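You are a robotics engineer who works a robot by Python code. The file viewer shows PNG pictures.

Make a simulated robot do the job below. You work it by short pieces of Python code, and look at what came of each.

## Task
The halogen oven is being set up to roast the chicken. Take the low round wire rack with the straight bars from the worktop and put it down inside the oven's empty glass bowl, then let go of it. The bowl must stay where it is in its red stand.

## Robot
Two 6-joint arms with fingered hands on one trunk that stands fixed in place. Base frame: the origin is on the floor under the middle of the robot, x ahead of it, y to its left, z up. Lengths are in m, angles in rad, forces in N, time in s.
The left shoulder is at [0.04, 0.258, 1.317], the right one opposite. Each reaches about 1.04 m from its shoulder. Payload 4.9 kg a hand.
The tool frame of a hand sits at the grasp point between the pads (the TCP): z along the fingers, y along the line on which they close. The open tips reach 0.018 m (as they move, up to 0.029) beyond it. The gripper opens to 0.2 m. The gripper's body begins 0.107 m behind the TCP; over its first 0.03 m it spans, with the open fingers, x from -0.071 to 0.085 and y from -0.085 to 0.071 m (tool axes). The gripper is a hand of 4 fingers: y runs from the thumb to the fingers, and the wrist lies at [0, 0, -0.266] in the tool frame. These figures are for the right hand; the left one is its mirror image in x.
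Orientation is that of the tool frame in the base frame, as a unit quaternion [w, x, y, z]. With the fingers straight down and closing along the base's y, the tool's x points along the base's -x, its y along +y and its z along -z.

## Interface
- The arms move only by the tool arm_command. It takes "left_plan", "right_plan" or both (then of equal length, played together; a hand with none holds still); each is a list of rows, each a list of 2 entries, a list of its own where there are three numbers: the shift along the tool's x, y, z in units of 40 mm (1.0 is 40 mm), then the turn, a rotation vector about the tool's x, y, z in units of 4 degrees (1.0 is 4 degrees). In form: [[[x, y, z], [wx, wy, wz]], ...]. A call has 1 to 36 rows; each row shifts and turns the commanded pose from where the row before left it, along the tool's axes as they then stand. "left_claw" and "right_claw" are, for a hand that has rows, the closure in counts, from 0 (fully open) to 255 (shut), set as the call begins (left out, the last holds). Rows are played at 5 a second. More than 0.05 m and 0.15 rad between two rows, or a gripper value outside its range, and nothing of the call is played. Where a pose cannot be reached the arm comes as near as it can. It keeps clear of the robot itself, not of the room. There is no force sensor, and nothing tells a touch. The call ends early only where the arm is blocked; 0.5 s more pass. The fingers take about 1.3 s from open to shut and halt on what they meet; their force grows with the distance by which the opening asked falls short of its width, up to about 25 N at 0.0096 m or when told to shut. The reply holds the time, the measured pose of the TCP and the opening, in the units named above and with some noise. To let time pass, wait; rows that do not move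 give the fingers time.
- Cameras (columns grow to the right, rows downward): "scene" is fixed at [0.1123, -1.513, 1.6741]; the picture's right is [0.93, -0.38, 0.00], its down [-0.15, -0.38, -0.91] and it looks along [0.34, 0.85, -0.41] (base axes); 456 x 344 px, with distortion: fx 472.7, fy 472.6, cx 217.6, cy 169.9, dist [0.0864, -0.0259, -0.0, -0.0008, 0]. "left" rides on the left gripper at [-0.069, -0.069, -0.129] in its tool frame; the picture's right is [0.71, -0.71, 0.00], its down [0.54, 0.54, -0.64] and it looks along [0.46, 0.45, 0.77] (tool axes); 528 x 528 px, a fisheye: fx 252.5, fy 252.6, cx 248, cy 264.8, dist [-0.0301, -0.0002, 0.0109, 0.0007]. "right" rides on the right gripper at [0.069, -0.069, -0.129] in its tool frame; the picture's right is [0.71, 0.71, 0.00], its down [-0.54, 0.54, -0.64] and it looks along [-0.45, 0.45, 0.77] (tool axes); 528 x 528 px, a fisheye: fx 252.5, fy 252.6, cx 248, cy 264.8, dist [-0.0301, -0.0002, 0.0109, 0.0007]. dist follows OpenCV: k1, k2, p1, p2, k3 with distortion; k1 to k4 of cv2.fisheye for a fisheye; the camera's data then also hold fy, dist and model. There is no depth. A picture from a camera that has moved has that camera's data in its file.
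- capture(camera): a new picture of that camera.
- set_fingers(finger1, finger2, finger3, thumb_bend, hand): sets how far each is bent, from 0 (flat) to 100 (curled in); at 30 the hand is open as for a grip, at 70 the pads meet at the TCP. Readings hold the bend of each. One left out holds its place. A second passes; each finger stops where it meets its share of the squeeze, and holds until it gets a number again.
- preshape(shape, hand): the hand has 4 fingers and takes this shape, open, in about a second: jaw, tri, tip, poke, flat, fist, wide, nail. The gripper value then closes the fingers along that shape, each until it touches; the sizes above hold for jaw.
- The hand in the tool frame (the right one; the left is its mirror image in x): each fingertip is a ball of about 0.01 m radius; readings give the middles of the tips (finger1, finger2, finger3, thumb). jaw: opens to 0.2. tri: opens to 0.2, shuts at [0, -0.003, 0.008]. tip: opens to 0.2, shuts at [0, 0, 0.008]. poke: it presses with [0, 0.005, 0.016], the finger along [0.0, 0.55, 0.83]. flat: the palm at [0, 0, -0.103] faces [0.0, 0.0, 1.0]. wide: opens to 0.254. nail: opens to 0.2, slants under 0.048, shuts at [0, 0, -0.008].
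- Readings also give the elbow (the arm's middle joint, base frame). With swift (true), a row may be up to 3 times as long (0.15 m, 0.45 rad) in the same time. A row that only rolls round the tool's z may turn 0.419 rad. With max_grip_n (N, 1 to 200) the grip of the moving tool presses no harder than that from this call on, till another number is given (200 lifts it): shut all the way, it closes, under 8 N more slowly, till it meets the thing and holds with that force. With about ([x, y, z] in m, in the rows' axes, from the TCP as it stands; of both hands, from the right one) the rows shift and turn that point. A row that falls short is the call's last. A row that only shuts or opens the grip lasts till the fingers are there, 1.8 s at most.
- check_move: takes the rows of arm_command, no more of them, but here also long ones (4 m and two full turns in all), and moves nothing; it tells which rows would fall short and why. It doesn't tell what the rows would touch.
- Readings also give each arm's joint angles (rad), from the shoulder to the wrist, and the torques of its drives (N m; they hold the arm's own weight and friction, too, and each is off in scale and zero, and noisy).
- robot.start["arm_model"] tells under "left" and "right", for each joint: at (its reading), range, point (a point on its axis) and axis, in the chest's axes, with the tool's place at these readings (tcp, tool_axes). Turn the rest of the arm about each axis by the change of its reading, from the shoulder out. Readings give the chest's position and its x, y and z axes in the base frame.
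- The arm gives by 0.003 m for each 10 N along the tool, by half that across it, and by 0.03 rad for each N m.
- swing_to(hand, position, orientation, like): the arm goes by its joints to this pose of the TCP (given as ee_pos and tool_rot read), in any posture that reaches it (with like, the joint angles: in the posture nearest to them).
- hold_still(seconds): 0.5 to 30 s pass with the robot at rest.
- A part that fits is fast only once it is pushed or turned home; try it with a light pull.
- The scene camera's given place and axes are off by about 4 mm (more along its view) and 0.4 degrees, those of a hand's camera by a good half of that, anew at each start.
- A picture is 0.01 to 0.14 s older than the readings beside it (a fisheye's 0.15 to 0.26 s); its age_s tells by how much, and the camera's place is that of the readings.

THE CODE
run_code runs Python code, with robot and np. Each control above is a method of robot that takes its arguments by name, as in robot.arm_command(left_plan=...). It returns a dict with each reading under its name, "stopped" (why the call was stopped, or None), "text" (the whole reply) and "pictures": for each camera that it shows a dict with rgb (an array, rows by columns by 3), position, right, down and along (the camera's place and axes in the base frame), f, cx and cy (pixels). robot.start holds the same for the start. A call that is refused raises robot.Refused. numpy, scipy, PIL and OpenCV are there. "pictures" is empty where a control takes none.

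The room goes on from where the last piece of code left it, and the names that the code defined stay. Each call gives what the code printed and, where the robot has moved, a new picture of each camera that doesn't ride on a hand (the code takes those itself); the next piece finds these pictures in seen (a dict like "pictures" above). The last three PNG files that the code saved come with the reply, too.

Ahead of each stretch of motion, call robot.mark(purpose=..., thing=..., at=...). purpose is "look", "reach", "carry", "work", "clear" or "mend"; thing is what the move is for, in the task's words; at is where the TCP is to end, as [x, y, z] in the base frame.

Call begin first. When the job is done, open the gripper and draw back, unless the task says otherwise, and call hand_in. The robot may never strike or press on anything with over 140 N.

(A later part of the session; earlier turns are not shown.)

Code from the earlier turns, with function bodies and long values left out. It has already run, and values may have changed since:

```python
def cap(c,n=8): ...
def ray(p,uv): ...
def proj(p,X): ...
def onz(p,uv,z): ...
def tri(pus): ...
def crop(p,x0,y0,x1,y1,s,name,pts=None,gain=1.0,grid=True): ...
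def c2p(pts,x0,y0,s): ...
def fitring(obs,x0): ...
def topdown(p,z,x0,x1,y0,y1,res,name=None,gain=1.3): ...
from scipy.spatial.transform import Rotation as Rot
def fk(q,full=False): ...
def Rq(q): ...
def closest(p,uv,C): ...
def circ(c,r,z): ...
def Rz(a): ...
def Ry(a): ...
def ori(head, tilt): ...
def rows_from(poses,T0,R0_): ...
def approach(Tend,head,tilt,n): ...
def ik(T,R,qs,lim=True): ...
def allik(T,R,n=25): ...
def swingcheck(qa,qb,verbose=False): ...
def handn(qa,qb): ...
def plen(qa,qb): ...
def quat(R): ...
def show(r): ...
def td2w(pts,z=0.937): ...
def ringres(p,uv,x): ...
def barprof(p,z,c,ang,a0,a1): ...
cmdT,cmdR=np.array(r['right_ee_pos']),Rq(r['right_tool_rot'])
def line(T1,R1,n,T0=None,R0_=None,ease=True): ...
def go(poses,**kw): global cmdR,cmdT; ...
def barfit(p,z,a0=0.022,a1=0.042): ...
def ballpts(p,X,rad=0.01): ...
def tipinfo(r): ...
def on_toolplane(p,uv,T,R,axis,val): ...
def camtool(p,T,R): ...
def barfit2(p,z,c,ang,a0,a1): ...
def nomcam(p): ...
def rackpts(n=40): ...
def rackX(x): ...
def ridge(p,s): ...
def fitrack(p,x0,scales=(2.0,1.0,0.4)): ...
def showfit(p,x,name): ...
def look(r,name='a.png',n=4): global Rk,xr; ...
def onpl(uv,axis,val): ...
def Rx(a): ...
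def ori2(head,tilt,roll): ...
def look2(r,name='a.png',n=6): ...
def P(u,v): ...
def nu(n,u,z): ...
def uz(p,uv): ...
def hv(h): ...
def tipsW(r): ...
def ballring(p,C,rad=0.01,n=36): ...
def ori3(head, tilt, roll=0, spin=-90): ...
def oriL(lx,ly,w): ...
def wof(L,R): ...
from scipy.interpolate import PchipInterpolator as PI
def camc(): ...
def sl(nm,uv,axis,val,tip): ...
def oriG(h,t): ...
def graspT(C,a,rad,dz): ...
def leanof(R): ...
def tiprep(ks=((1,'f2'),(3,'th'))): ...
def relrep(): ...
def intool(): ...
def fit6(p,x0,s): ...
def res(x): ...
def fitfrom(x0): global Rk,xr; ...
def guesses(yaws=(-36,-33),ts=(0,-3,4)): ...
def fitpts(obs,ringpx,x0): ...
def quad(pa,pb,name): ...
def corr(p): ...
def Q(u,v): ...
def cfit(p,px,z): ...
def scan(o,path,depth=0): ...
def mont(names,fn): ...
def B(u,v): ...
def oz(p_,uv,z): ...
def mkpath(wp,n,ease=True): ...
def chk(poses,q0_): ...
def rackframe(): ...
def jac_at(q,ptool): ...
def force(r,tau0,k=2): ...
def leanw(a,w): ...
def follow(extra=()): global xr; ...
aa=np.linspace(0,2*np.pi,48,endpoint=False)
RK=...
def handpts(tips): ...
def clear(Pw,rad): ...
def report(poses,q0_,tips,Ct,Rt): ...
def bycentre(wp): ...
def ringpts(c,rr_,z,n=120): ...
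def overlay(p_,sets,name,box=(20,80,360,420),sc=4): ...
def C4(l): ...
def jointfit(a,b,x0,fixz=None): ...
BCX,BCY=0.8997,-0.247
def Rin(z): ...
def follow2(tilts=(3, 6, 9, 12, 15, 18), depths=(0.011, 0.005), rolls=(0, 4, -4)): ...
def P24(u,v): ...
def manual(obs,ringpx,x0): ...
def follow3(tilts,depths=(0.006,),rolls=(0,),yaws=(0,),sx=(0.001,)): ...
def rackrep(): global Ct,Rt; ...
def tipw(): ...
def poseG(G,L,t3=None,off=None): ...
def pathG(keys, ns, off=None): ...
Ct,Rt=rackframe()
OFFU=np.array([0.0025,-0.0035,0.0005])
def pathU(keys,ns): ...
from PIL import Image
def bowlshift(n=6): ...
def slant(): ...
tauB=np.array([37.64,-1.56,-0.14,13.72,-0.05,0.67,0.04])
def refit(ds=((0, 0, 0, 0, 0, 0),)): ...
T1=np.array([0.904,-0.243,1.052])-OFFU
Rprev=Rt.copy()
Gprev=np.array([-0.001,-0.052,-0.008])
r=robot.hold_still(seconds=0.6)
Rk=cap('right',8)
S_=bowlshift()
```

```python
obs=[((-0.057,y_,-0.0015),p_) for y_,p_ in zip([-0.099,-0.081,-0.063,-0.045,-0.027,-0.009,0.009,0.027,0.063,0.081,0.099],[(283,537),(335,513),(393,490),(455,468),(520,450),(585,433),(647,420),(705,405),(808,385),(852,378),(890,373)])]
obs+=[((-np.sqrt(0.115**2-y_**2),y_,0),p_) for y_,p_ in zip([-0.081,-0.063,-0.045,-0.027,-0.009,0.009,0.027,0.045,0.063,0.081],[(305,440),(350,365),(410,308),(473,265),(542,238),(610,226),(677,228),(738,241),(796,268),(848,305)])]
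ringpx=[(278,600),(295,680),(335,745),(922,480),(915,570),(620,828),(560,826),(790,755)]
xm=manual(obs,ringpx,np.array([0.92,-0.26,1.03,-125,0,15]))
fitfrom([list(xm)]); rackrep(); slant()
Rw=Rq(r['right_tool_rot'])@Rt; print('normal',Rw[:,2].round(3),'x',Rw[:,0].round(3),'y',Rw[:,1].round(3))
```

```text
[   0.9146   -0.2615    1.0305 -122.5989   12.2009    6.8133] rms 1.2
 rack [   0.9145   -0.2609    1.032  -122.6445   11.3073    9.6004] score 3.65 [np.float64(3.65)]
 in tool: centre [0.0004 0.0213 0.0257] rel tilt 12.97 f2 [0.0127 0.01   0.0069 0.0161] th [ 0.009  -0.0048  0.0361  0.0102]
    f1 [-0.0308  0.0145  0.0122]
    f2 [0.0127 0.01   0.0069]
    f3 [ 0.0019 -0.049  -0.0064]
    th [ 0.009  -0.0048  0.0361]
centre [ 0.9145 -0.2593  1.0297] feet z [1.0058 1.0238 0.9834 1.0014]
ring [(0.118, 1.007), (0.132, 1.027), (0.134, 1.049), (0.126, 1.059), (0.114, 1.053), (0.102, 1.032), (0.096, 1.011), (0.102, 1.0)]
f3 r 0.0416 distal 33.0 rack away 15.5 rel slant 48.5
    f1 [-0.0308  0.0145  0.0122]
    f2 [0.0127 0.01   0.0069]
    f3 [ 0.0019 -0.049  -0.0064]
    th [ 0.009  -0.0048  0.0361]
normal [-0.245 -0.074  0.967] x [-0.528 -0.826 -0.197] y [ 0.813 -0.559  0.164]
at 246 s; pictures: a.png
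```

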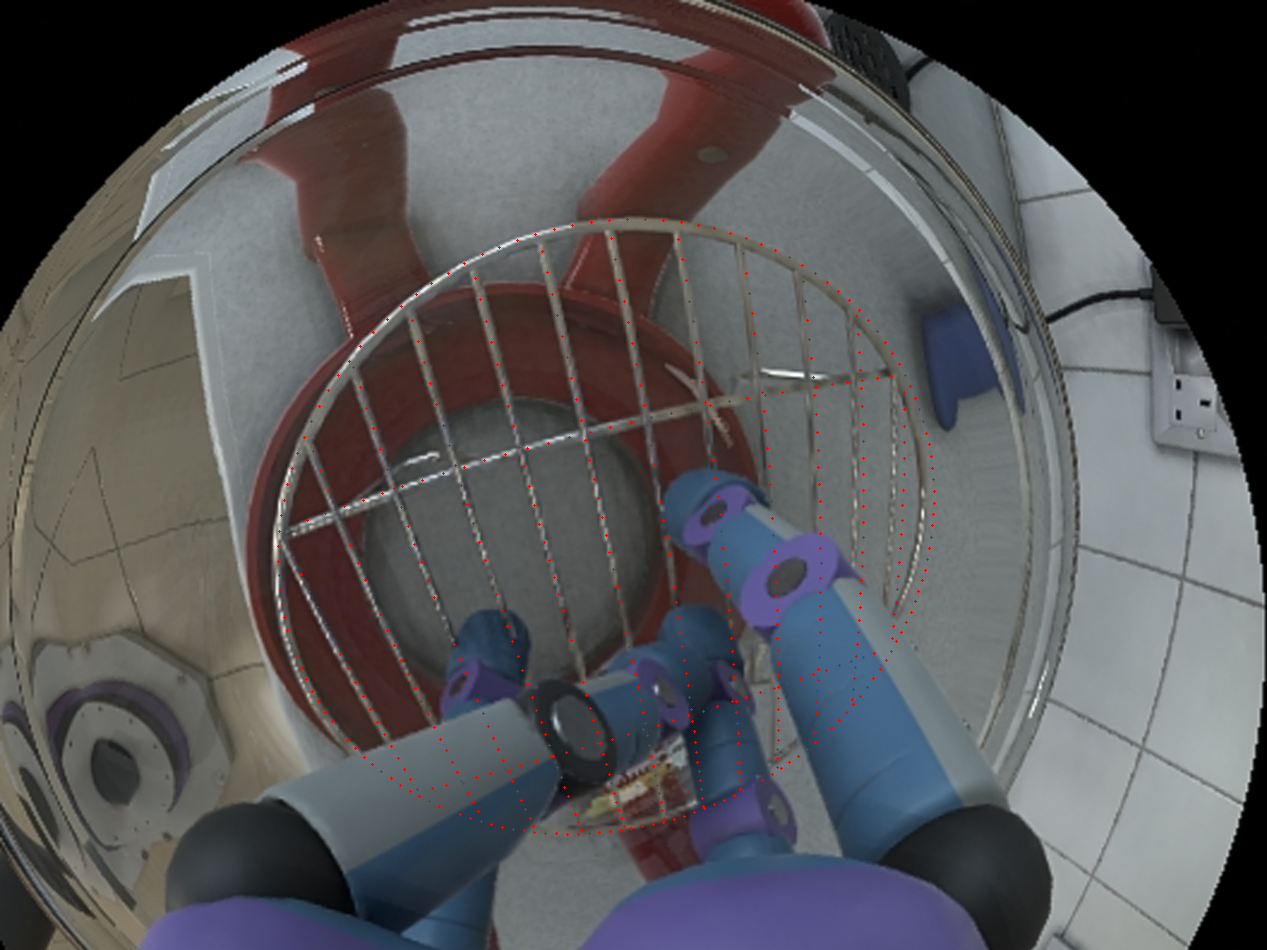

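```python
robot.mark(purpose="mend",thing="low round wire rack",at=[0.908,-0.243,1.028])
tauB=np.array([38.0,-0.9,-0.35,13.5,0.0,0.68,0.0])
Rprev=Rt.copy(); Gprev=Rt.T@(np.array(r['right_fingertips'][2])-Ct)
T1=cmdT+[0.003,-0.001,-0.013]
r=go(line(T1,oriL(27.5,0,0),7))
force(r,tauB); print(tipsW(r).round(4))
refit([(0,0,dz,ya,ti,ro) for dz,ti in ((0,0),(0.004,-4),(0.008,-8)) for ya in (-3,2) for ro in (-4,3)]); rackrep(); slant(); S_=bowlshift()
```

```text
t 248.3 stopped None pos [0.904, -0.2386, 1.0428] rot [-0.002, 0.971, -0.002, 0.238] gap 0.1954 flat bend [57.0, 56.0, 53.0, 76.0]
 tips [[0.0319, 0.0046, 0.0193], [0.0028, 0.0365, 0.0204], [-0.0415, -0.0072, 0.0211], [-0.0003, 0.0285, -0.0111]]
 q [1.138, -0.028, 0.0, 0.735, 0.485, -1.67, 2.1] tau [37.0, 8.54, -0.15, 12.58, -2.56, 0.87, -0.17]
 err [-0.0005  0.0019  0.0043] [ 0.28 -0.04 -0.17]
 dtau [-1.    9.44  0.2  -0.92 -2.56  0.19 -0.17] F on world [ 8.9 -8.7 -5. ] along w -6.1
[[ 0.9412 -0.2433  1.0404]
 [ 0.9158 -0.2751  1.0258]
 [ 0.877  -0.2311  1.0049]
 [ 0.8985 -0.2671  1.0524]]
 rack [   0.9176   -0.2603    1.0211 -121.6439   14.5214   10.2435] score 3.57 
centre [ 0.9166 -0.2584  1.0219] feet z [1.0011 1.0201 0.9724 0.9914]
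ring [(0.116, 0.993), (0.132, 1.015), (0.135, 1.042), (0.126, 1.057), (0.114, 1.051), (0.103, 1.028), (0.095, 1.002), (0.098, 0.987)]
f3 r 0.0421 distal 33.0 rack away 15.4 rel slant 48.4
    f1 [-0.0296  0.0148  0.0089]
    f2 [0.0132 0.0092 0.0059]
    f3 [ 0.0019 -0.0503 -0.0082]
    th [ 0.0087 -0.0047  0.0351]
bowl shift px (1px~3mm) [(-0.03, 0.07, 0.991), (0.03, 0.11, 0.978), (0.23, 0.01, 0.959)]
at 248 s; pictures: scene, a.png
```

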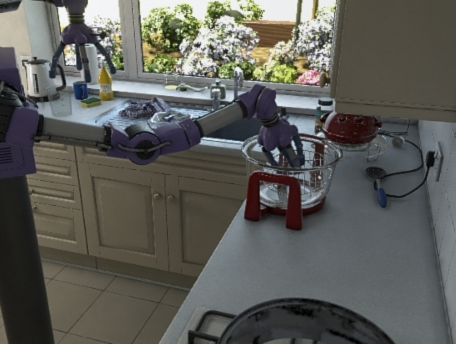

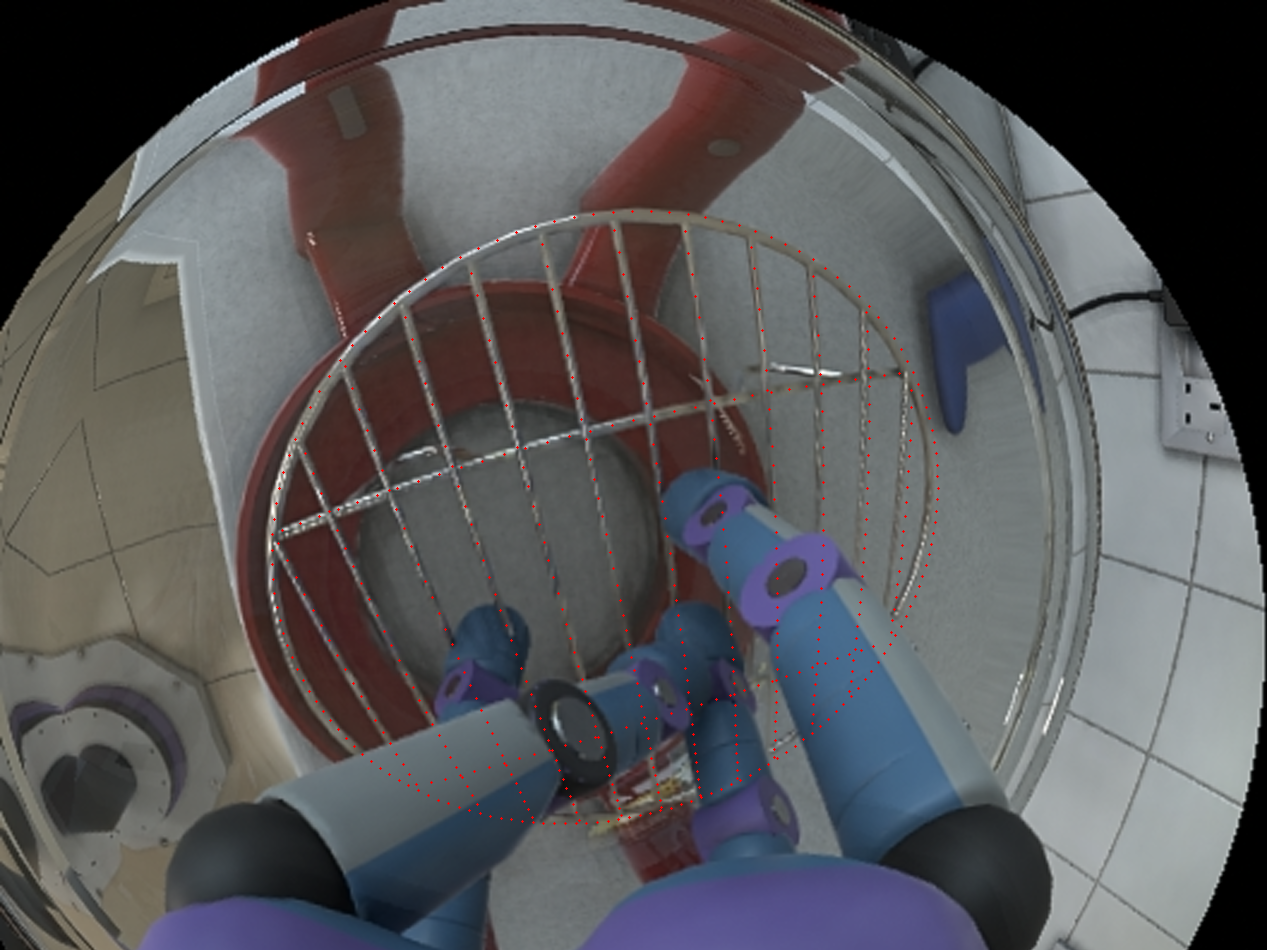

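```python
print([ (j['range']) for j in robot.start['arm_model']['right']['joints']] if 'joints' in robot.start['arm_model']['right'] else robot.start['arm_model']['right'].keys())
tips=np.array(r['right_fingertips']); print(Ct.round(4)); print(Rt.round(3))
def lowest(T_,R__,Ct_=None,Rt_=None):
    Ct_=Ct if Ct_ is None else Ct_; Rt_=Rt if Rt_ is None else Rt_
    a=np.radians(np.arange(0,360,2.)); RG=np.c_[0.115*np.cos(a),0.115*np.sin(a),0*a]
    W=T_+(Ct_+RG@Rt_.T)@R__.T; i=W[:,2].argmin()
    Ft=T_+(Ct_+RK[48::2]@Rt_.T)@R__.T
    n=R__@Rt_[:,2]
    return np.degrees(a[i]),W[i],Ft[:,2],np.degrees(np.arccos(n[2]))
print(RK[48:])
for w in (-120,-135,-150,-165,-180):
    for (lx,ly) in ((27,0),(26,8),(22,15)):
        R__=oriL(lx,ly,w); T_=np.array([0.9,-0.247,1.03])-R__@Ct
        an,P_,fz,tl=lowest(T_,R__)
        o=chk([(T_,R__)],np.array(r['right_joint angles']))
        HPt=handpts(tips)
        print(w,(lx,ly),'T',T_.round(3),'low ang',an,P_.round(3),'feet',fz.round(3),'tilt',round(tl,1),'q',np.round(o[0][0],2),round(float(o[0][1]),4),clear(T_+HPt[:,:3]@R__.T,HPt[:,3]))
```

```text
dict_keys(['at', 'range', 'point', 'axis', 'slides', 'tcp', 'tool_axes'])
[0.0017 0.0199 0.0243]
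[[-0.562  0.805  0.191]
 [ 0.827  0.55   0.114]
 [-0.013  0.222 -0.975]]
[[-0.057 -0.055 -0.027]
 [-0.057 -0.066 -0.027]
 [-0.057  0.055 -0.027]
 [-0.057  0.066 -0.027]
 [ 0.057 -0.055 -0.027]
 [ 0.057 -0.066 -0.027]
 [ 0.057  0.055 -0.027]
 [ 0.057  0.066 -0.027]]
-120 (27, 0) T [ 0.905 -0.256  1.06 ] low ang 72.0 [ 0.811 -0.261  0.958] feet [1.052 0.987 1.031 0.966] tilt 38.7 q [ 1.37  0.17  0.    0.03  0.95 -0.94  3.  ] 0.1932 [0.039 0.119 0.13  0.062]
-120 (26, 8) T [ 0.906 -0.259  1.058] low ang 84.0 [ 0.817 -0.277  0.956] feet [1.048 0.977 1.041 0.971] tilt 39.8 q [ 1.36  0.19  0.    0.03  1.08 -1.    3.  ] 0.1815 [0.034 0.115 0.097 0.058]
-120 (22, 15) T [ 0.908 -0.262  1.056] low ang 98.0 [ 0.826 -0.296  0.957] feet [1.039 0.97  1.048 0.979] tilt 39.4 q [ 1.35  0.21  0.    0.03  1.18 -1.08  3.  ] 0.1832 [0.028 0.091 0.062 0.054]
-135 (27, 0) T [ 0.903 -0.26   1.059] low ang 84.0 [ 0.812 -0.256  0.957] feet [1.048 0.979 1.04  0.97 ] tilt 39.6 q [ 1.31  0.18  0.    0.03  1.13 -0.77  3.  ] 0.2284 [0.035 0.132 0.128 0.059]
-135 (26, 8) T [ 0.903 -0.264  1.057] low ang 96.00000000000001 [ 0.816 -0.272  0.956] feet [1.041 0.971 1.048 0.978] tilt 40.0 q [ 1.3   0.2   0.    0.03  1.25 -0.85  3.  ] 0.2197 [0.029 0.12  0.095 0.054]
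-135 (22, 15) T [ 0.906 -0.266  1.054] low ang 108.0 [ 0.821 -0.289  0.958] feet [1.031 0.965 1.053 0.987] tilt 38.9 q [ 1.28  0.21  0.    0.03  1.34 -0.93  3.  ] 0.2252 [0.016 0.09  0.062 0.051]
-150 (27, 0) T [ 0.899 -0.263  1.057] low ang 94.0 [ 0.812 -0.247  0.956] feet [1.042 0.972 1.047 0.977] tilt 39.8 q [ 1.24  0.15  0.    0.03  1.32 -0.54  3.  ] 0.2559 [0.031 0.132 0.127 0.061]
-150 (26, 8) T [ 0.9   -0.267  1.054] low ang 106.0 [ 0.813 -0.263  0.957] feet [1.033 0.965 1.053 0.986] tilt 39.6 q [ 1.23  0.17  0.    0.03  1.44 -0.64  3.  ] 0.2509 [0.016 0.121 0.095 0.054]
-150 (22, 15) T [ 0.902 -0.27   1.052] low ang 118.00000000000001 [ 0.816 -0.281  0.96 ] feet [1.022 0.962 1.055 0.996] tilt 37.8 q [ 1.21  0.19  0.    0.03  1.53 -0.73  3.  ] 0.2606 [0.005 0.091 0.062 0.047]
-165 (27, 0) T [ 0.895 -0.266  1.055] low ang 104.0 [ 0.812 -0.237  0.957] feet [1.034 0.966 1.052 0.985] tilt 39.5 q [ 1.19  0.07  0.    0.03  1.5  -0.21  3.  ] 0.2723 [0.018 0.136 0.128 0.061]
-165 (26, 8) T [ 0.896 -0.269  1.052] low ang 116.00000000000001 [ 0.81  -0.254  0.958] feet [1.023 0.962 1.056 0.994] tilt 38.6 q [ 1.18  0.1   0.    0.03  1.62 -0.36  3.  ] 0.2724 [0.005 0.125 0.097 0.047]
-165 (22, 15) T [ 0.898 -0.272  1.049] low ang 130.0 [ 0.812 -0.277  0.962] feet [1.012 0.962 1.055 1.004] tilt 36.1 q [ 1.16  0.12  0.    0.03  1.71 -0.46  3.  ] 0.2867 [-0.004  0.093  0.064  0.038]
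-180 (27, 0) T [ 0.89  -0.267  1.052] low ang 116.00000000000001 [ 0.811 -0.232  0.958] feet [1.025 0.963 1.055 0.993] tilt 38.5 q [1.53 0.01 0.   0.03 2.76 1.37 1.17] 0.0335 [0.007 0.139 0.13  0.049]
-180 (26, 8) T [ 0.891 -0.27   1.05 ] low ang 128.0 [ 0.808 -0.249  0.961] feet [1.014 0.961 1.056 1.003] tilt 36.9 q [ 1.12  0.07  0.    0.79  0.74 -1.76 -1.06] 0.0 [-0.004  0.127  0.1    0.038]
-180 (22, 15) T [ 0.894 -0.272  1.047] low ang 140.0 [ 0.807 -0.268  0.966] feet [1.003 0.963 1.052 1.012] tilt 33.9 q [ 1.24  0.11  0.    0.56  0.86 -1.73 -1.12] 0.0 [-0.009  0.096  0.067  0.033]
at 248 s; pictures: none, as the robot has not moved
```

```python
print(robot.start['arm_model']['right']['range'])
Cf=Ct+[0.006,0.002,0]   # once off the wall
def handflat(tips):
    P_=[]
    for t_,d in zip(tips,[(1,0),(0,1),(-1,0),(0,-1)]):
        base=np.r_[np.array(d)*0.055,-0.112]
        for s_ in np.linspace(0,1,6): P_.append(np.r_[base+(np.array(t_)-base)*s_,0.014])
    for z_ in (-0.115,-0.135,-0.155):
        for a_ in aa[::4]: P_.append([0.055*np.cos(a_),0.055*np.sin(a_),z_,0.017])
    P_.append([0.069,-0.069,-0.129,0.022]); P_.append([0.062,-0.062,-0.15,0.022])
    for z_ in (-0.19,-0.23,-0.266): P_.append([0,0,z_,0.055])
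    return np.array(P_)
c0=np.array(r['right_ee_pos'])+cmdR@Cf
keys=np.array([[0,  *(cmdT+OFFU+cmdR@Cf),27.5,0,0],
      [0.13,0.902,-0.249,1.040,26,0,10],
      [0.35,0.900,-0.247,1.062,22,0,55],
      [0.60,0.900,-0.247,1.078,20,-2,112],
      [0.80,0.900,-0.247,1.076,21,-7,152],
      [1.0, 0.903,-0.249,1.050,24.5,-14,175]])
f=PI(keys[:,0],keys[:,1:],axis=0)
n=32; t=np.arange(1,n+1)/n; t=0.6*t+0.4*(3*t**2-2*t**3)
poses=[]
for v in f(t):
    R__=oriL(*v[3:]); poses.append((v[:3]-R__@Cf-OFFU,R__))
HPt=handflat(tips); RKt=Cf+RK@Rt.T
o=chk(poses,np.array(r['right_joint angles']))
rows=rows_from(poses,cmdT,cmdR)
for (T_,R__),v,rw in zip(poses,o,rows):
    T2=T_+OFFU
    print(T2.round(3),np.round(v[0],2),round(float(v[1]),4),'rack',clear(T2+RKt@R__.T,0)[0],'hand',clear(T2+HPt[:,:3]@R__.T,HPt[:,3]),'step',round(np.linalg.norm(rw[0])*40,1),round(np.linalg.norm(rw[1])*4,1))
print(lowest(poses[-1][0]+OFFU,poses[-1][1],Cf))
print(robot.check_move(right_plan=rows)['text'])
```

```text
[[-1.15192, 2.96706], [-0.40143, 2.56563], [0.0, 0.0], [0.03491, 2.51327], [-2.86234, 2.86234], [-2.86234, 2.86234], [-3.00197, 3.00197]]
[ 0.902 -0.241  1.042] [ 1.11 -0.03  0.    0.78  0.49 -1.7   2.1 ] 0.0 rack 0.001 hand [0.028 0.152 0.151 0.08 ] step 6.8 0.8
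[ 0.896 -0.237  1.045] [ 1.1  -0.04  0.    0.82  0.51 -1.74  2.1 ] 0.0 rack 0.004 hand [0.024 0.155 0.155 0.081] step 7.5 1.3
[ 0.891 -0.233  1.049] [ 1.09 -0.04  0.    0.86  0.52 -1.78  2.09] 0.0 rack 0.01 hand [0.021 0.158 0.158 0.083] step 7.6 1.8
[ 0.885 -0.231  1.052] [ 1.08 -0.05  0.    0.89  0.53 -1.81  2.06] 0.0 rack 0.016 hand [0.02  0.161 0.161 0.085] step 6.9 2.3
[ 0.882 -0.229  1.056] [ 1.07 -0.05  0.    0.9   0.54 -1.84  2.03] 0.0 rack 0.019 hand [0.02  0.163 0.162 0.087] step 5.2 2.8
[ 0.88  -0.229  1.059] [ 1.08 -0.05  0.    0.9   0.55 -1.86  1.98] 0.0 rack 0.02 hand [0.022 0.161 0.16  0.09 ] step 3.6 3.5
[ 0.878 -0.23   1.062] [ 1.09 -0.05  0.    0.9   0.56 -1.88  1.9 ] 0.0 rack 0.021 hand [0.025 0.159 0.158 0.09 ] step 3.6 4.9
[ 0.876 -0.231  1.065] [ 1.09 -0.05  0.    0.9   0.57 -1.9   1.8 ] 0.0 rack 0.022 hand [0.028 0.156 0.156 0.087] step 3.8 6.3
[ 0.874 -0.233  1.068] [ 1.1  -0.05  0.    0.89  0.59 -1.92  1.68] 0.0 rack 0.023 hand [0.031 0.155 0.153 0.084] step 4.0 7.4
[ 0.873 -0.235  1.071] [ 1.11 -0.04  0.    0.88  0.6  -1.94  1.55] 0.0 rack 0.023 hand [0.035 0.153 0.149 0.081] step 4.1 8.1
[ 0.871 -0.238  1.073] [ 1.12 -0.04  0.    0.87  0.61 -1.96  1.41] 0.0 rack 0.024 hand [0.039 0.148 0.145 0.079] step 4.3 8.3
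[ 0.87  -0.241  1.076] [ 1.13 -0.03  0.    0.87  0.62 -1.97  1.27] 0.0 rack 0.024 hand [0.042 0.145 0.141 0.077] step 4.2 8.1
[ 0.87  -0.244  1.079] [ 1.14 -0.03  0.    0.86  0.63 -1.98  1.13] 0.0 rack 0.024 hand [0.045 0.142 0.137 0.077] step 4.4 8.1
[ 0.87  -0.247  1.083] [ 1.15 -0.02  0.    0.84  0.64 -1.99  0.99] 0.0 rack 0.024 hand [0.05  0.139 0.134 0.078] step 4.8 8.5
[ 0.87  -0.251  1.086] [ 1.17 -0.02  0.    0.83  0.64 -2.    0.84] 0.0 rack 0.025 hand [0.054 0.134 0.13  0.079] step 4.9 8.8
[ 0.871 -0.254  1.089] [ 1.18 -0.02  0.    0.81  0.64 -2.    0.68] 0.0 rack 0.025 hand [0.056 0.13  0.127 0.081] step 4.8 8.9
[ 0.872 -0.257  1.092] [ 1.2  -0.02  0.    0.78  0.63 -2.    0.52] 0.0 rack 0.025 hand [0.056 0.127 0.124 0.085] step 4.4 8.8
[ 0.874 -0.26   1.094] [ 1.21 -0.01  0.    0.76  0.62 -1.99  0.37] 0.0 rack 0.025 hand [0.056 0.123 0.122 0.089] step 3.9 8.5
[ 0.876 -0.262  1.096] [ 1.22 -0.01  0.    0.75  0.61 -1.98  0.23] 0.0 rack 0.025 hand [0.055 0.12  0.121 0.093] step 3.2 8.1
[ 0.878 -0.264  1.097] [ 1.23 -0.02  0.    0.73  0.59 -1.97  0.08] 0.0 rack 0.025 hand [0.055 0.12  0.121 0.099] step 3.0 8.1
[ 0.88  -0.266  1.098] [ 1.24 -0.02  0.    0.71  0.56 -1.95 -0.07] 0.0 rack 0.025 hand [0.055 0.118 0.123 0.104] step 2.9 8.0
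[ 0.883 -0.266  1.098] [ 1.25 -0.02  0.    0.69  0.54 -1.94 -0.2 ] 0.0 rack 0.025 hand [0.056 0.117 0.125 0.106] step 2.7 7.6
[ 0.885 -0.267  1.099] [ 1.26 -0.03  0.    0.68  0.51 -1.92 -0.32] 0.0 rack 0.025 hand [0.058 0.117 0.127 0.106] step 2.4 6.9
[ 0.887 -0.267  1.1  ] [ 1.26 -0.04  0.    0.67  0.48 -1.91 -0.43] 0.0 rack 0.025 hand [0.06  0.118 0.13  0.106] step 2.0 6.0
[ 0.889 -0.267  1.1  ] [ 1.27 -0.04  0.    0.66  0.45 -1.9  -0.51] 0.0 rack 0.025 hand [0.061 0.12  0.134 0.107] step 1.6 5.0
[ 0.89  -0.267  1.099] [ 1.26 -0.05  0.    0.66  0.43 -1.89 -0.59] 0.0 rack 0.025 hand [0.061 0.121 0.138 0.107] step 2.1 4.5
[ 0.892 -0.266  1.096] [ 1.26 -0.05  0.    0.66  0.4  -1.87 -0.66] 0.0 rack 0.025 hand [0.06  0.123 0.143 0.106] step 2.8 4.1
[ 0.893 -0.266  1.093] [ 1.25 -0.06  0.    0.67  0.37 -1.85 -0.72] 0.0 rack 0.024 hand [0.058 0.125 0.148 0.104] step 3.4 3.6
[ 0.894 -0.266  1.09 ] [ 1.24 -0.07  0.    0.68  0.34 -1.84 -0.78] 0.0 rack 0.024 hand [0.056 0.128 0.152 0.102] step 3.7 3.2
[ 0.895 -0.265  1.086] [ 1.23 -0.07  0.    0.68  0.31 -1.82 -0.82] 0.0 rack 0.024 hand [0.053 0.132 0.157 0.099] step 3.8 2.7
[ 0.896 -0.265  1.082] [ 1.21 -0.08  0.    0.69  0.29 -1.81 -0.86] 0.0 rack 0.023 hand [0.051 0.135 0.161 0.097] step 3.7 2.3
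[ 0.897 -0.265  1.079] [ 1.2  -0.09  0.    0.7   0.26 -1.8  -0.89] 0.0 rack 0.022 hand [0.048 0.138 0.166 0.094] step 3.5 1.9
(np.float64(98.0), array([ 0.82902293, -0.2035871 ,  0.97455955]), array([1.06027963, 0.9887894 , 1.07045122, 0.99896099]), np.float64(40.99182172160326))
every row is in reach
right fingertips at the last pose, as now bent (base frame): [[0.876, -0.263, 1.048], [0.907, -0.234, 1.054], [0.941, -0.278, 1.08], [0.896, -0.234, 1.084]]
at 248 s; pictures: scene
```

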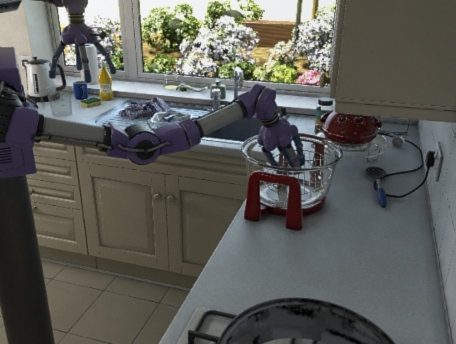

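```python
keys[2,3]=1.052; keys[3,3]=1.058; keys[4,3]=1.056; keys[5,3]=1.045
f=PI(keys[:,0],keys[:,1:],axis=0)
n=30; t=np.arange(1,n+1)/n; t=0.7*t+0.3*(3*t**2-2*t**3)
poses=[]
for v in f(t):
    R__=oriL(*v[3:]); poses.append((v[:3]-R__@Cf-OFFU,R__))
print('min clear',min(clear(T_+OFFU+RKt@R__.T,0)[0] for T_,R__ in poses[3:]),np.min([clear(T_+OFFU+HPt[:,:3]@R__.T,HPt[:,3]) for T_,R__ in poses],0))
robot.mark(purpose="mend",thing="low round wire rack",at=[float(v) for v in (poses[-1][0]+OFFU).round(3)])
Rprev=Rt.copy(); Gprev=Rt.T@(np.array(r['right_fingertips'][2])-Ct)
r=go(poses)
print(tipsW(r).round(4))
refit([(0,0,0,ya,ti,ro) for ya in (-12,-6,0) for ti in (0,4) for ro in (-5,0,5)]); rackrep(); slant(); S_=bowlshift()
```

```text
min clear 0.017 [0.02  0.124 0.124 0.073]
Traceback (most recent call last):
  File "code176", line 10, in <module>
    r=go(poses)
  File "code18", line 22, in go
    r=robot.arm_command(right_plan=rows_from(poses,cmdT,cmdR),**kw)
Refused: row 13 steps farther than a row can; nothing moved
at 248 s; pictures: scene
```

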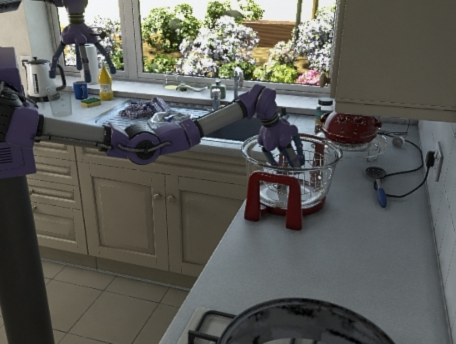

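```python
n=34; t=np.arange(1,n+1)/n; t=0.75*t+0.25*(3*t**2-2*t**3)
poses=[]
for v in f(t):
    R__=oriL(*v[3:]); poses.append((v[:3]-R__@Cf-OFFU,R__))
rows=rows_from(poses,cmdT,cmdR); mx=max(np.linalg.norm(rw[1])*4 for rw in rows); print('max deg',mx); assert mx<8.5
r=go(poses)
print(tipsW(r).round(4))
refit([(0,0,0,ya,ti,ro) for ya in (-12,-6,0) for ti in (0,4) for ro in (-5,0,5)]); rackrep(); slant(); S_=bowlshift()
```

```text
max deg 7.830248861536345
t 255.6 stopped None pos [0.897, -0.2632, 1.0742] rot [0.216, 0.044, 0.969, -0.109] gap 0.0 flat bend [57.0, 56.0, 57.0, 76.0]
 tips [[0.0331, 0.0063, 0.0187], [-0.0025, 0.0348, 0.0199], [-0.0316, -0.0164, 0.0179], [-0.0005, 0.028, -0.0101]]
 q [1.213, -0.079, 0.0, 0.672, 0.26, -1.773, -0.894] tau [37.83, -1.57, -0.06, 13.42, -0.52, 0.26, -0.02]
 err [ 0.0024 -0.0019  0.0007] [ 0.33  0.05 -0.13]
[[ 0.8756 -0.2601  1.0423]
 [ 0.912  -0.234   1.051 ]
 [ 0.9307 -0.2845  1.0751]
 [ 0.897  -0.2337  1.0779]]
 rack [  0.9111  -0.2473   1.0476  38.3584 -11.9891 -44.8455] score 6.23 
centre [ 0.911  -0.2477  1.0466] feet z [1.0539 0.9781 1.0777 1.0019]
ring [(0.123, 1.071), (0.113, 1.007), (0.08, 0.966), (0.079, 0.973), (0.106, 1.022), (0.107, 1.086), (0.091, 1.127), (0.101, 1.121)]
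f3 r 0.0356 distal 33.0 rack away 28.0 rel slant 61.0
    f1 [-0.0356  0.0064  0.0108]
    f2 [0.01   0.0055 0.0087]
    f3 [-0.0013 -0.0498 -0.0081]
    th [ 0.0043 -0.008   0.0359]
bowl shift px (1px~3mm) [(-0.06, 0.11, 0.994), (0.03, 0.28, 0.972), (0.21, 0.02, 0.96)]
at 256 s; pictures: scene, a.png
```

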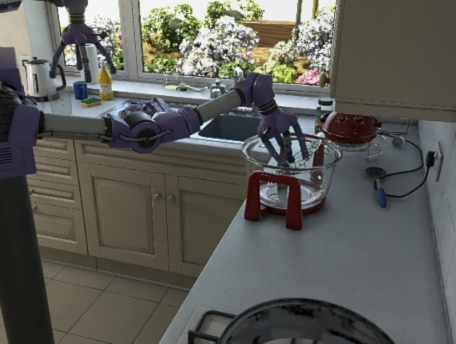

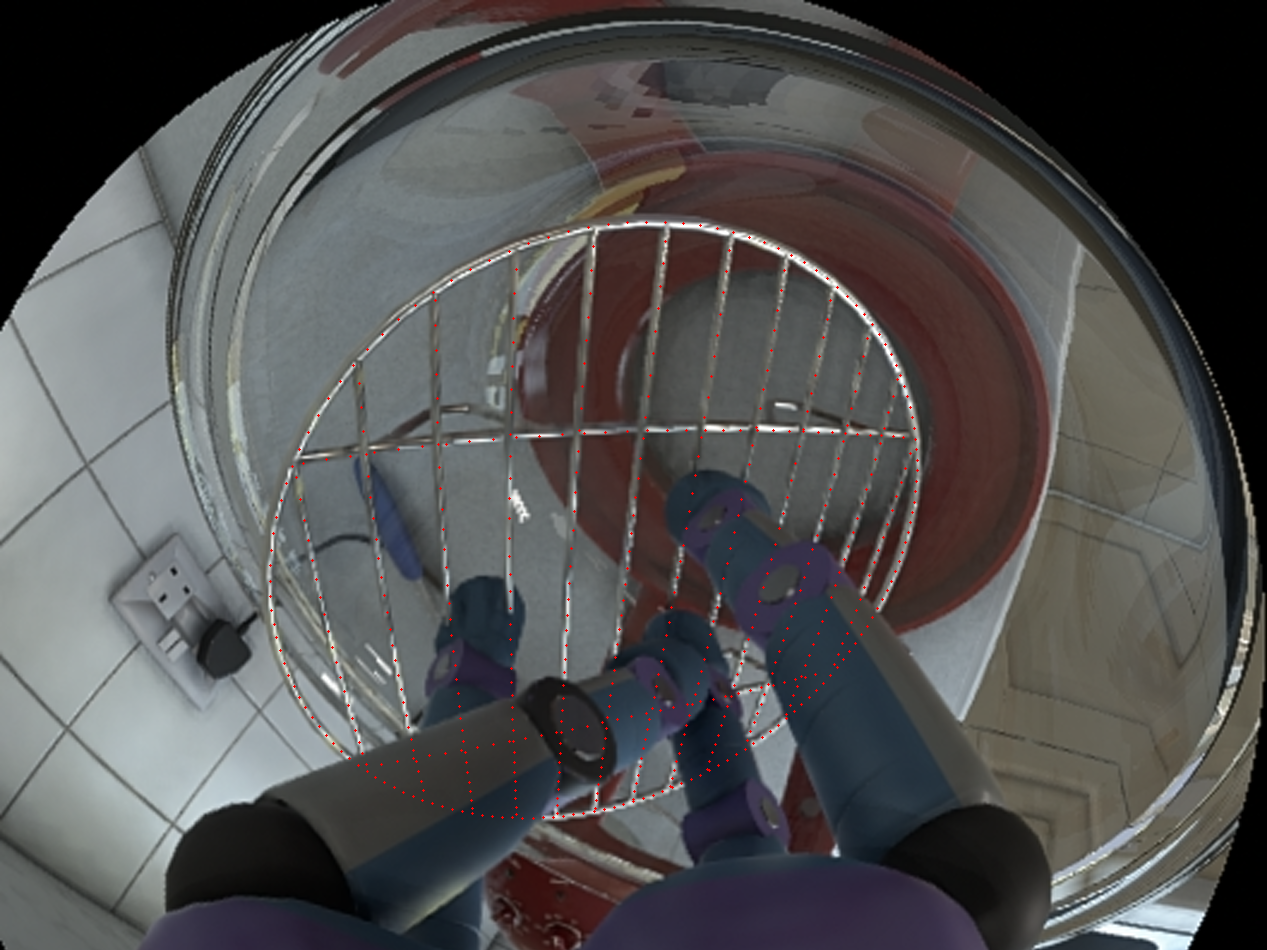

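```python
tauB=np.array(r['right_joint torques']); tips=np.array(r['right_fingertips'])
Tn=np.array(r['right_ee_pos']); Rn=Rq(r['right_tool_rot']); off=Tn-cmdT
print('now',lowest(Tn,Rn))
def rackat(d3,h=0.0065):
    # rack in tool when f1,f2 stand h above the bar plane and f3 at d3
    G=np.array([[-0.0356,0.0064,h],[0.010,0.0055,h],[-0.0013,-0.0498,d3]])
    A=tips[[0,1,2]]; ga,aa_=G.mean(0),A.mean(0)
    Rr=Rot.align_vectors(A-aa_,G-ga)[0].as_matrix(); return aa_-Rr@ga,Rr
for (lx,ly,w) in ((24.5,-14,175),(25,-11,175),(26,-8,175),(27,-6,175)):
    R__=oriL(lx,ly,w)
    for d3 in (-0.008,-0.004,0.0,0.004,0.007):
        C_,R_=rackat(d3); an,P_,fz,tl=lowest(np.zeros(3),R__,C_,R_)
        print((lx,ly,w),d3,'ang',an,'edge rel TCP',P_.round(4),'foot above edge',round(fz.min()-P_[2]+0.002,4),'tilt',round(tl,1),'centre',(R__@C_).round(3))
```

```text
now (np.float64(106.0), array([ 0.85079597, -0.19528637,  0.96382159]), array([1.0539159 , 0.97809139, 1.07774664, 1.00192213]), np.float64(46.07867069567412))
(24.5, -14, 175) -0.008 ang 104.0 edge rel TCP [-0.049   0.0738 -0.1046] foot above edge 0.0146 tilt 43.0 centre [ 0.013  0.016 -0.026]
(24.5, -14, 175) -0.004 ang 106.0 edge rel TCP [-0.0551  0.0742 -0.0993] foot above edge 0.0105 tilt 39.3 centre [ 0.013  0.016 -0.027]
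(24.5, -14, 175) 0.0 ang 108.0 edge rel TCP [-0.061   0.0742 -0.0937] foot above edge 0.0063 tilt 35.4 centre [ 0.013  0.016 -0.027]
(24.5, -14, 175) 0.004 ang 110.0 edge rel TCP [-0.0667  0.0738 -0.0877] foot above edge 0.002 tilt 31.6 centre [ 0.013  0.017 -0.028]
(24.5, -14, 175) 0.007 ang 112.0 edge rel TCP [-0.0713  0.0723 -0.0832] foot above edge -0.0012 tilt 28.7 centre [ 0.013  0.017 -0.028]
(25, -11, 175) -0.008 ang 108.0 edge rel TCP [-0.0543  0.0723 -0.1013] foot above edge 0.0115 tilt 41.5 centre [ 0.013  0.018 -0.025]
(25, -11, 175) -0.004 ang 110.0 edge rel TCP [-0.0602  0.0721 -0.096 ] foot above edge 0.0075 tilt 37.8 centre [ 0.013  0.018 -0.026]
(25, -11, 175) 0.0 ang 112.0 edge rel TCP [-0.0659  0.0716 -0.0905] foot above edge 0.0035 tilt 34.1 centre [ 0.013  0.018 -0.026]
(25, -11, 175) 0.004 ang 114.00000000000001 edge rel TCP [-0.0713  0.0706 -0.0846] foot above edge -0.0006 tilt 30.3 centre [ 0.013  0.018 -0.027]
(25, -11, 175) 0.007 ang 118.00000000000001 edge rel TCP [-0.0776  0.0652 -0.0802] foot above edge -0.0035 tilt 27.6 centre [ 0.013  0.018 -0.027]
(26, -8, 175) -0.008 ang 112.0 edge rel TCP [-0.0584  0.0702 -0.0987] foot above edge 0.0089 tilt 40.5 centre [ 0.013  0.019 -0.024]
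(26, -8, 175) -0.004 ang 114.00000000000001 edge rel TCP [-0.0641  0.0695 -0.0935] foot above edge 0.0052 tilt 37.0 centre [ 0.013  0.019 -0.024]
(26, -8, 175) 0.0 ang 118.00000000000001 edge rel TCP [-0.0715  0.065  -0.0881] foot above edge 0.0014 tilt 33.4 centre [ 0.013  0.019 -0.025]
(26, -8, 175) 0.004 ang 119.99999999999999 edge rel TCP [-0.0766  0.0633 -0.0826] foot above edge -0.0023 tilt 29.8 centre [ 0.013  0.02  -0.025]
(26, -8, 175) 0.007 ang 124.0 edge rel TCP [-0.0821  0.0572 -0.0785] foot above edge -0.0048 tilt 27.3 centre [ 0.013  0.02  -0.026]
(27, -6, 175) -0.008 ang 116.00000000000001 edge rel TCP [-0.0618  0.0662 -0.0975] foot above edge 0.0077 tilt 40.3 centre [ 0.013  0.02  -0.023]
(27, -6, 175) -0.004 ang 118.00000000000001 edge rel TCP [-0.0672  0.0652 -0.0925] foot above edge 0.0041 tilt 36.8 centre [ 0.013  0.02  -0.024]
(27, -6, 175) 0.0 ang 122.0 edge rel TCP [-0.0742  0.0601 -0.0873] foot above edge 0.0005 tilt 33.4 centre [ 0.013  0.02  -0.024]
(27, -6, 175) 0.004 ang 126.0 edge rel TCP [-0.0804  0.0543 -0.082 ] foot above edge -0.0028 tilt 30.0 centre [ 0.013  0.021 -0.025]
(27, -6, 175) 0.007 ang 128.0 edge rel TCP [-0.0839  0.0515 -0.0781] foot above edge -0.0051 tilt 27.6 centre [ 0.013  0.021 -0.025]
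at 256 s; pictures: none, as the robot has not moved
```

```python
P0=Tn.copy(); P1=np.array([0.869,-0.258,1.053]); P2=np.array([0.897,-0.268,1.0225])
R_=cmdR.copy(); HPt=handflat(tips)
for P_ in (P0,P1,(P1+P2)/2,P2): print(P_,clear(P_+HPt[:,:3]@R_.T,HPt[:,3]),chk([(P_-off,R_)],r['right_joint angles'])[0][1])
Pm=P1+0.55*(P2-P1)
wp=[P0,P0*0.45+P1*0.55+[-0.003,0.001,0.002],P1+[0.001,0,0.004],P1+0.15*(P2-P1),Pm]
ss=[0,0.25,0.5,0.68,1.0]; g=PI(ss,np.array(wp),axis=0)
poses=[(p_-off,R_) for p_ in g(np.arange(1,15)/14)]
assert min(clear(T_+off+HPt[:,:3]@R_.T,HPt[:,3])[0] for T_,_ in poses)>0.008
robot.mark(purpose="mend",thing="low round wire rack",at=[0.897,-0.268,1.023])
Rprev=Rt.copy(); Gprev=Rt.T@(tips[2]-Ct)
r=go(poses); force(r,tauB,k=0); print(tipsW(r).round(4))
refit([(0,0,dz,0,ti,ro) for dz,ti in ((0,0),(0.002,-5),(0.006,-9),(0.012,-14)) for ro in (-3,3)]); rackrep(); slant(); S_=bowlshift()
```

```text
[ 0.897  -0.2632  1.0742] [0.043 0.142 0.17  0.09 ] 8.708750850753734e-12
[ 0.869 -0.258  1.053] [0.011 0.173 0.192 0.066] 1.7629184400261947e-14
[ 0.883   -0.263    1.03775] [0.006 0.169 0.19  0.053] 2.6370540295572033e-09
[ 0.897  -0.268   1.0225] [-0.008  0.166  0.187  0.041] 6.210613012721728e-14
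Traceback (most recent call last):
  File "code179", line 8, in <module>
    assert min(clear(T_+off+HPt[:,:3]@R_.T,HPt[:,3])[0] for T_,_ in poses)>0.008
           ^^^^^^^^^^^^^^^^^^^^^^^^^^^^^^^^^^^^^^^^^^^^^^^^^^^^^^^^^^^^^^^^^^^^^
AssertionError
at 256 s; pictures: none, as the robot has not moved
```

```python
S_=cap('scene',10)
camW=Tn+Rn@np.array([0.069,-0.069,-0.129]); print(camW,np.hypot(camW[0]-BCX,camW[1]-BCY))
uv=np.asarray(proj(S_,np.array([camW]))).reshape(-1,2); print(uv)
crop(S_,235,85,315,165,13,'s.png',pts=[((255,0,0),uv)],gain=1.6)
crop(S_,50,10,125,85,13,'l.png',gain=1.4)
for P_ in ([0.880,-0.250,1.053],[0.893,-0.255,1.041],[0.905,-0.259,1.029],[0.907,-0.259,1.024]):
    P_=np.array(P_); c_=P_+Rn@np.array([0.069,-0.069,-0.129])
    C_,Rr=rackat(np.interp(P_[2],[1.024,1.036,1.047,1.053],[0.007,0.0,-0.008,-0.012]))
    print(P_,'cam radial,z',round(float(np.hypot(c_[0]-BCX,c_[1]-BCY)),3),round(float(c_[2]),3),clear(P_+HPt[:,:3]@Rn.T,HPt[:,3]),'body only',clear(P_+HPt[:24+36,:3]@Rn.T,HPt[:60,3])[0],len(HPt))
```

```text
[ 0.77277854 -0.29793692  1.17179803] 0.13676120494405586
[[267.16324179 137.17881994]]
[ 0.88  -0.25   1.053] cam radial,z 0.149 1.151 [0.016 0.17  0.195 0.069] body only 0.016 65
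[ 0.893 -0.255  1.041] cam radial,z 0.138 1.139 [0.01  0.164 0.191 0.06 ] body only 0.022 65
[ 0.905 -0.259  1.029] cam radial,z 0.128 1.127 [0.003 0.162 0.189 0.052] body only 0.028 65
[ 0.907 -0.259  1.024] cam radial,z 0.126 1.122 [0.    0.163 0.19  0.049] body only 0.027 65
at 256 s; pictures: s.png, l.png
```

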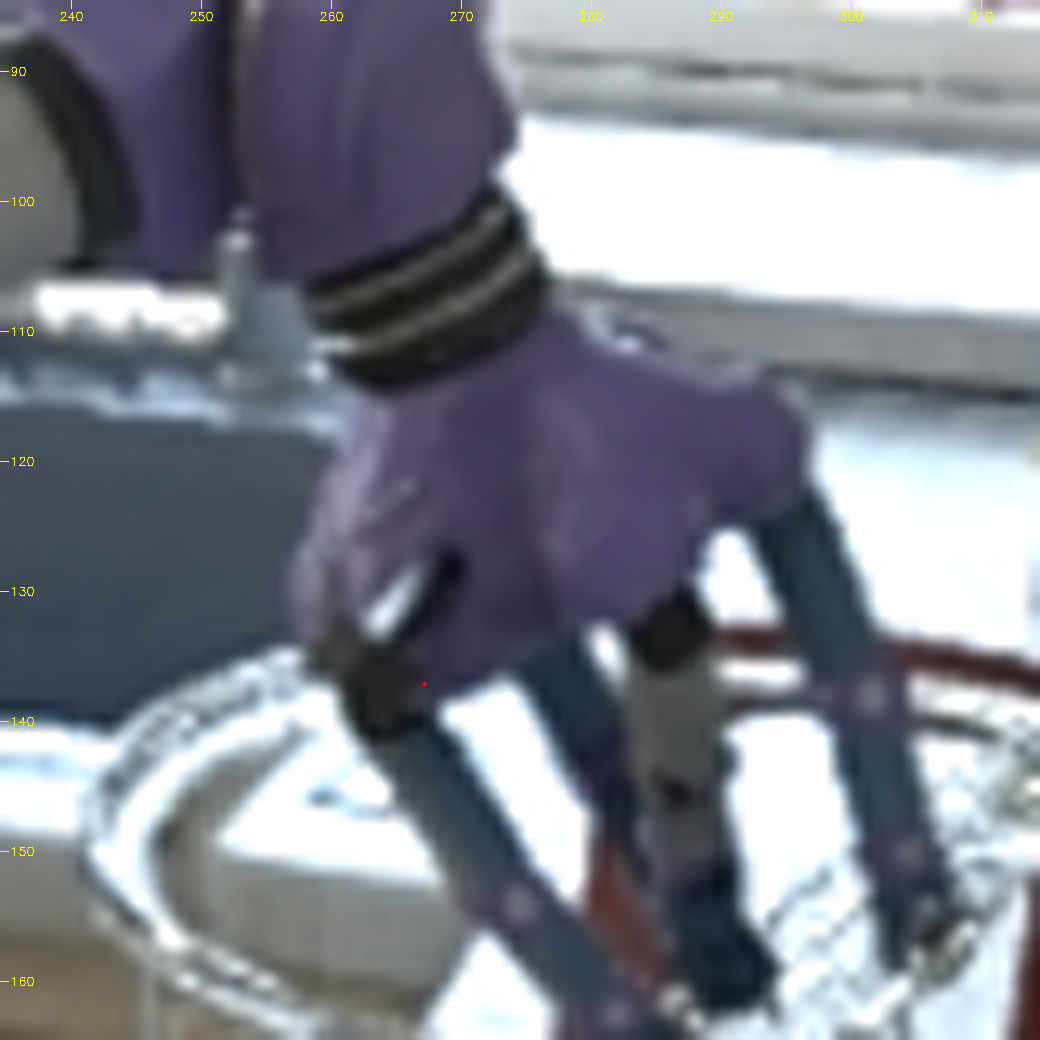

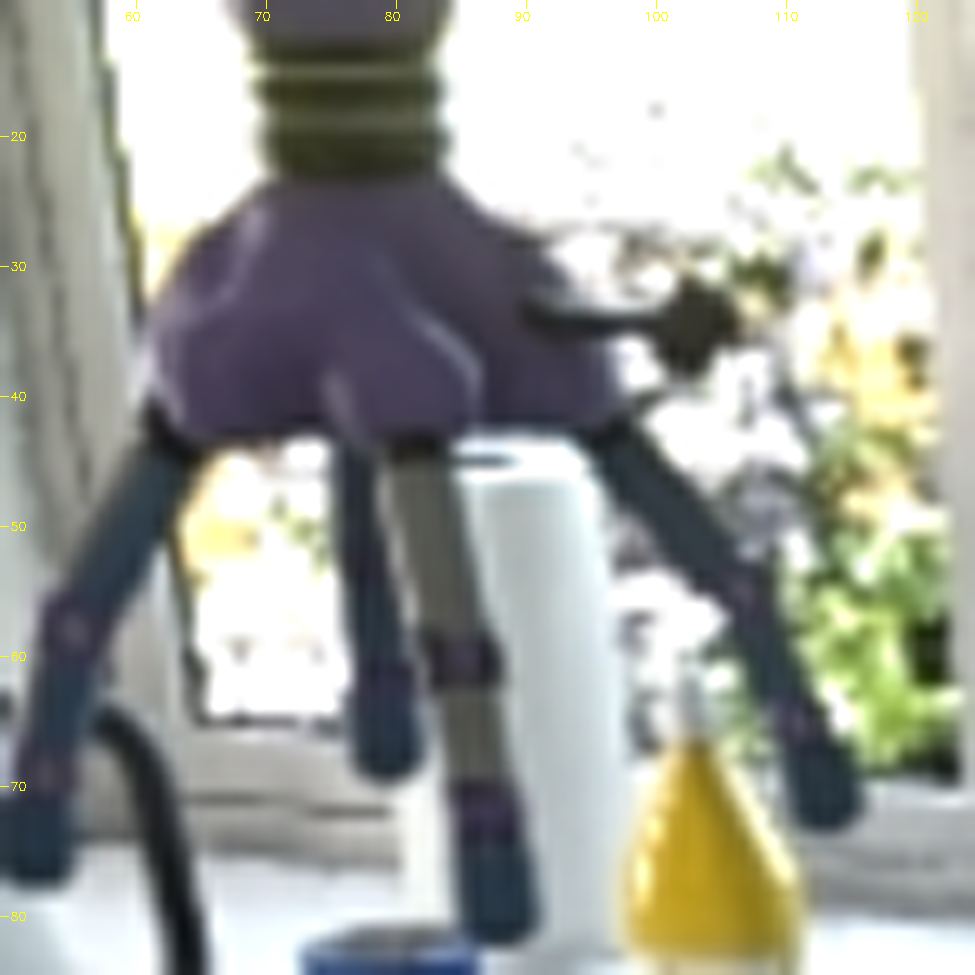

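```python
P1=np.array([0.880,-0.250,1.053]); P2=np.array([0.905,-0.259,1.029])
Pm=P1+0.6*(P2-P1)
wp=[P0,P0*0.45+P1*0.55+[-0.002,0.001,0.002],P1+[0.001,0,0.003],P1+0.17*(P2-P1),Pm]
ss=[0,0.25,0.5,0.68,1.0]; g=PI(ss,np.array(wp),axis=0)
poses=[(p_-off,R_) for p_ in g(np.arange(1,14)/13)]
robot.mark(purpose="mend",thing="low round wire rack",at=[0.905,-0.259,1.029])
Rprev=Rt.copy(); Gprev=Rt.T@(tips[2]-Ct)
r=go(poses); force(r,tauB,k=0); print(tipsW(r).round(4))
refit([(0,0,dz,0,ti,ro) for dz,ti in ((0,0),(0.002,-5),(0.006,-9),(0.012,-14)) for ro in (-3,3)]); rackrep(); slant(); S_=bowlshift()
```

```text
t 258.7 stopped None pos [0.8928, -0.256, 1.0423] rot [0.211, 0.044, 0.971, -0.104] gap 0.0 flat bend [58.0, 56.0, 56.0, 76.0]
 tips [[0.0304, 0.0051, 0.0193], [-0.0026, 0.0342, 0.0195], [-0.0339, -0.0158, 0.0186], [-0.0005, 0.028, -0.0101]]
 q [1.178, -0.086, 0.0, 0.66, 0.243, -1.726, -0.895] tau [33.47, -1.18, 0.04, 10.45, -0.71, 0.1, -0.11]
 err [ 0.0002 -0.0025  0.0044] [ 0.94  0.63 -0.06]
 dtau [-4.36  0.39  0.1  -2.97 -0.19 -0.16 -0.09] F on world [ 1.5 -1.8 -6.1] along w -1.3
[[ 0.8736 -0.254   1.0115]
 [ 0.9074 -0.2271  1.0198]
 [ 0.929  -0.2769  1.0429]
 [ 0.8928 -0.2265  1.0464]]
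 rack [  0.9086  -0.24     1.0167  39.2991 -10.6541 -43.7727] score 4.85 
centre [ 0.9062 -0.2412  1.0154] feet z [1.0231 0.9484 1.0441 0.9694]
ring [(0.123, 1.037), (0.117, 0.975), (0.088, 0.936), (0.086, 0.944), (0.106, 0.994), (0.102, 1.056), (0.084, 1.095), (0.099, 1.087)]
f3 r 0.0374 distal 33.0 rack away 26.6 rel slant 59.6
    f1 [-0.0335  0.0062  0.0091]
    f2 [0.0105 0.0057 0.0088]
    f3 [ 0.0001 -0.0496 -0.0089]
    th [ 0.0047 -0.0068  0.0358]
bowl shift px (1px~3mm) [(-0.05, 0.11, 0.989), (0.0, 0.04, 0.989), (0.2, 0.02, 0.96)]
at 259 s; pictures: scene, a.png
```

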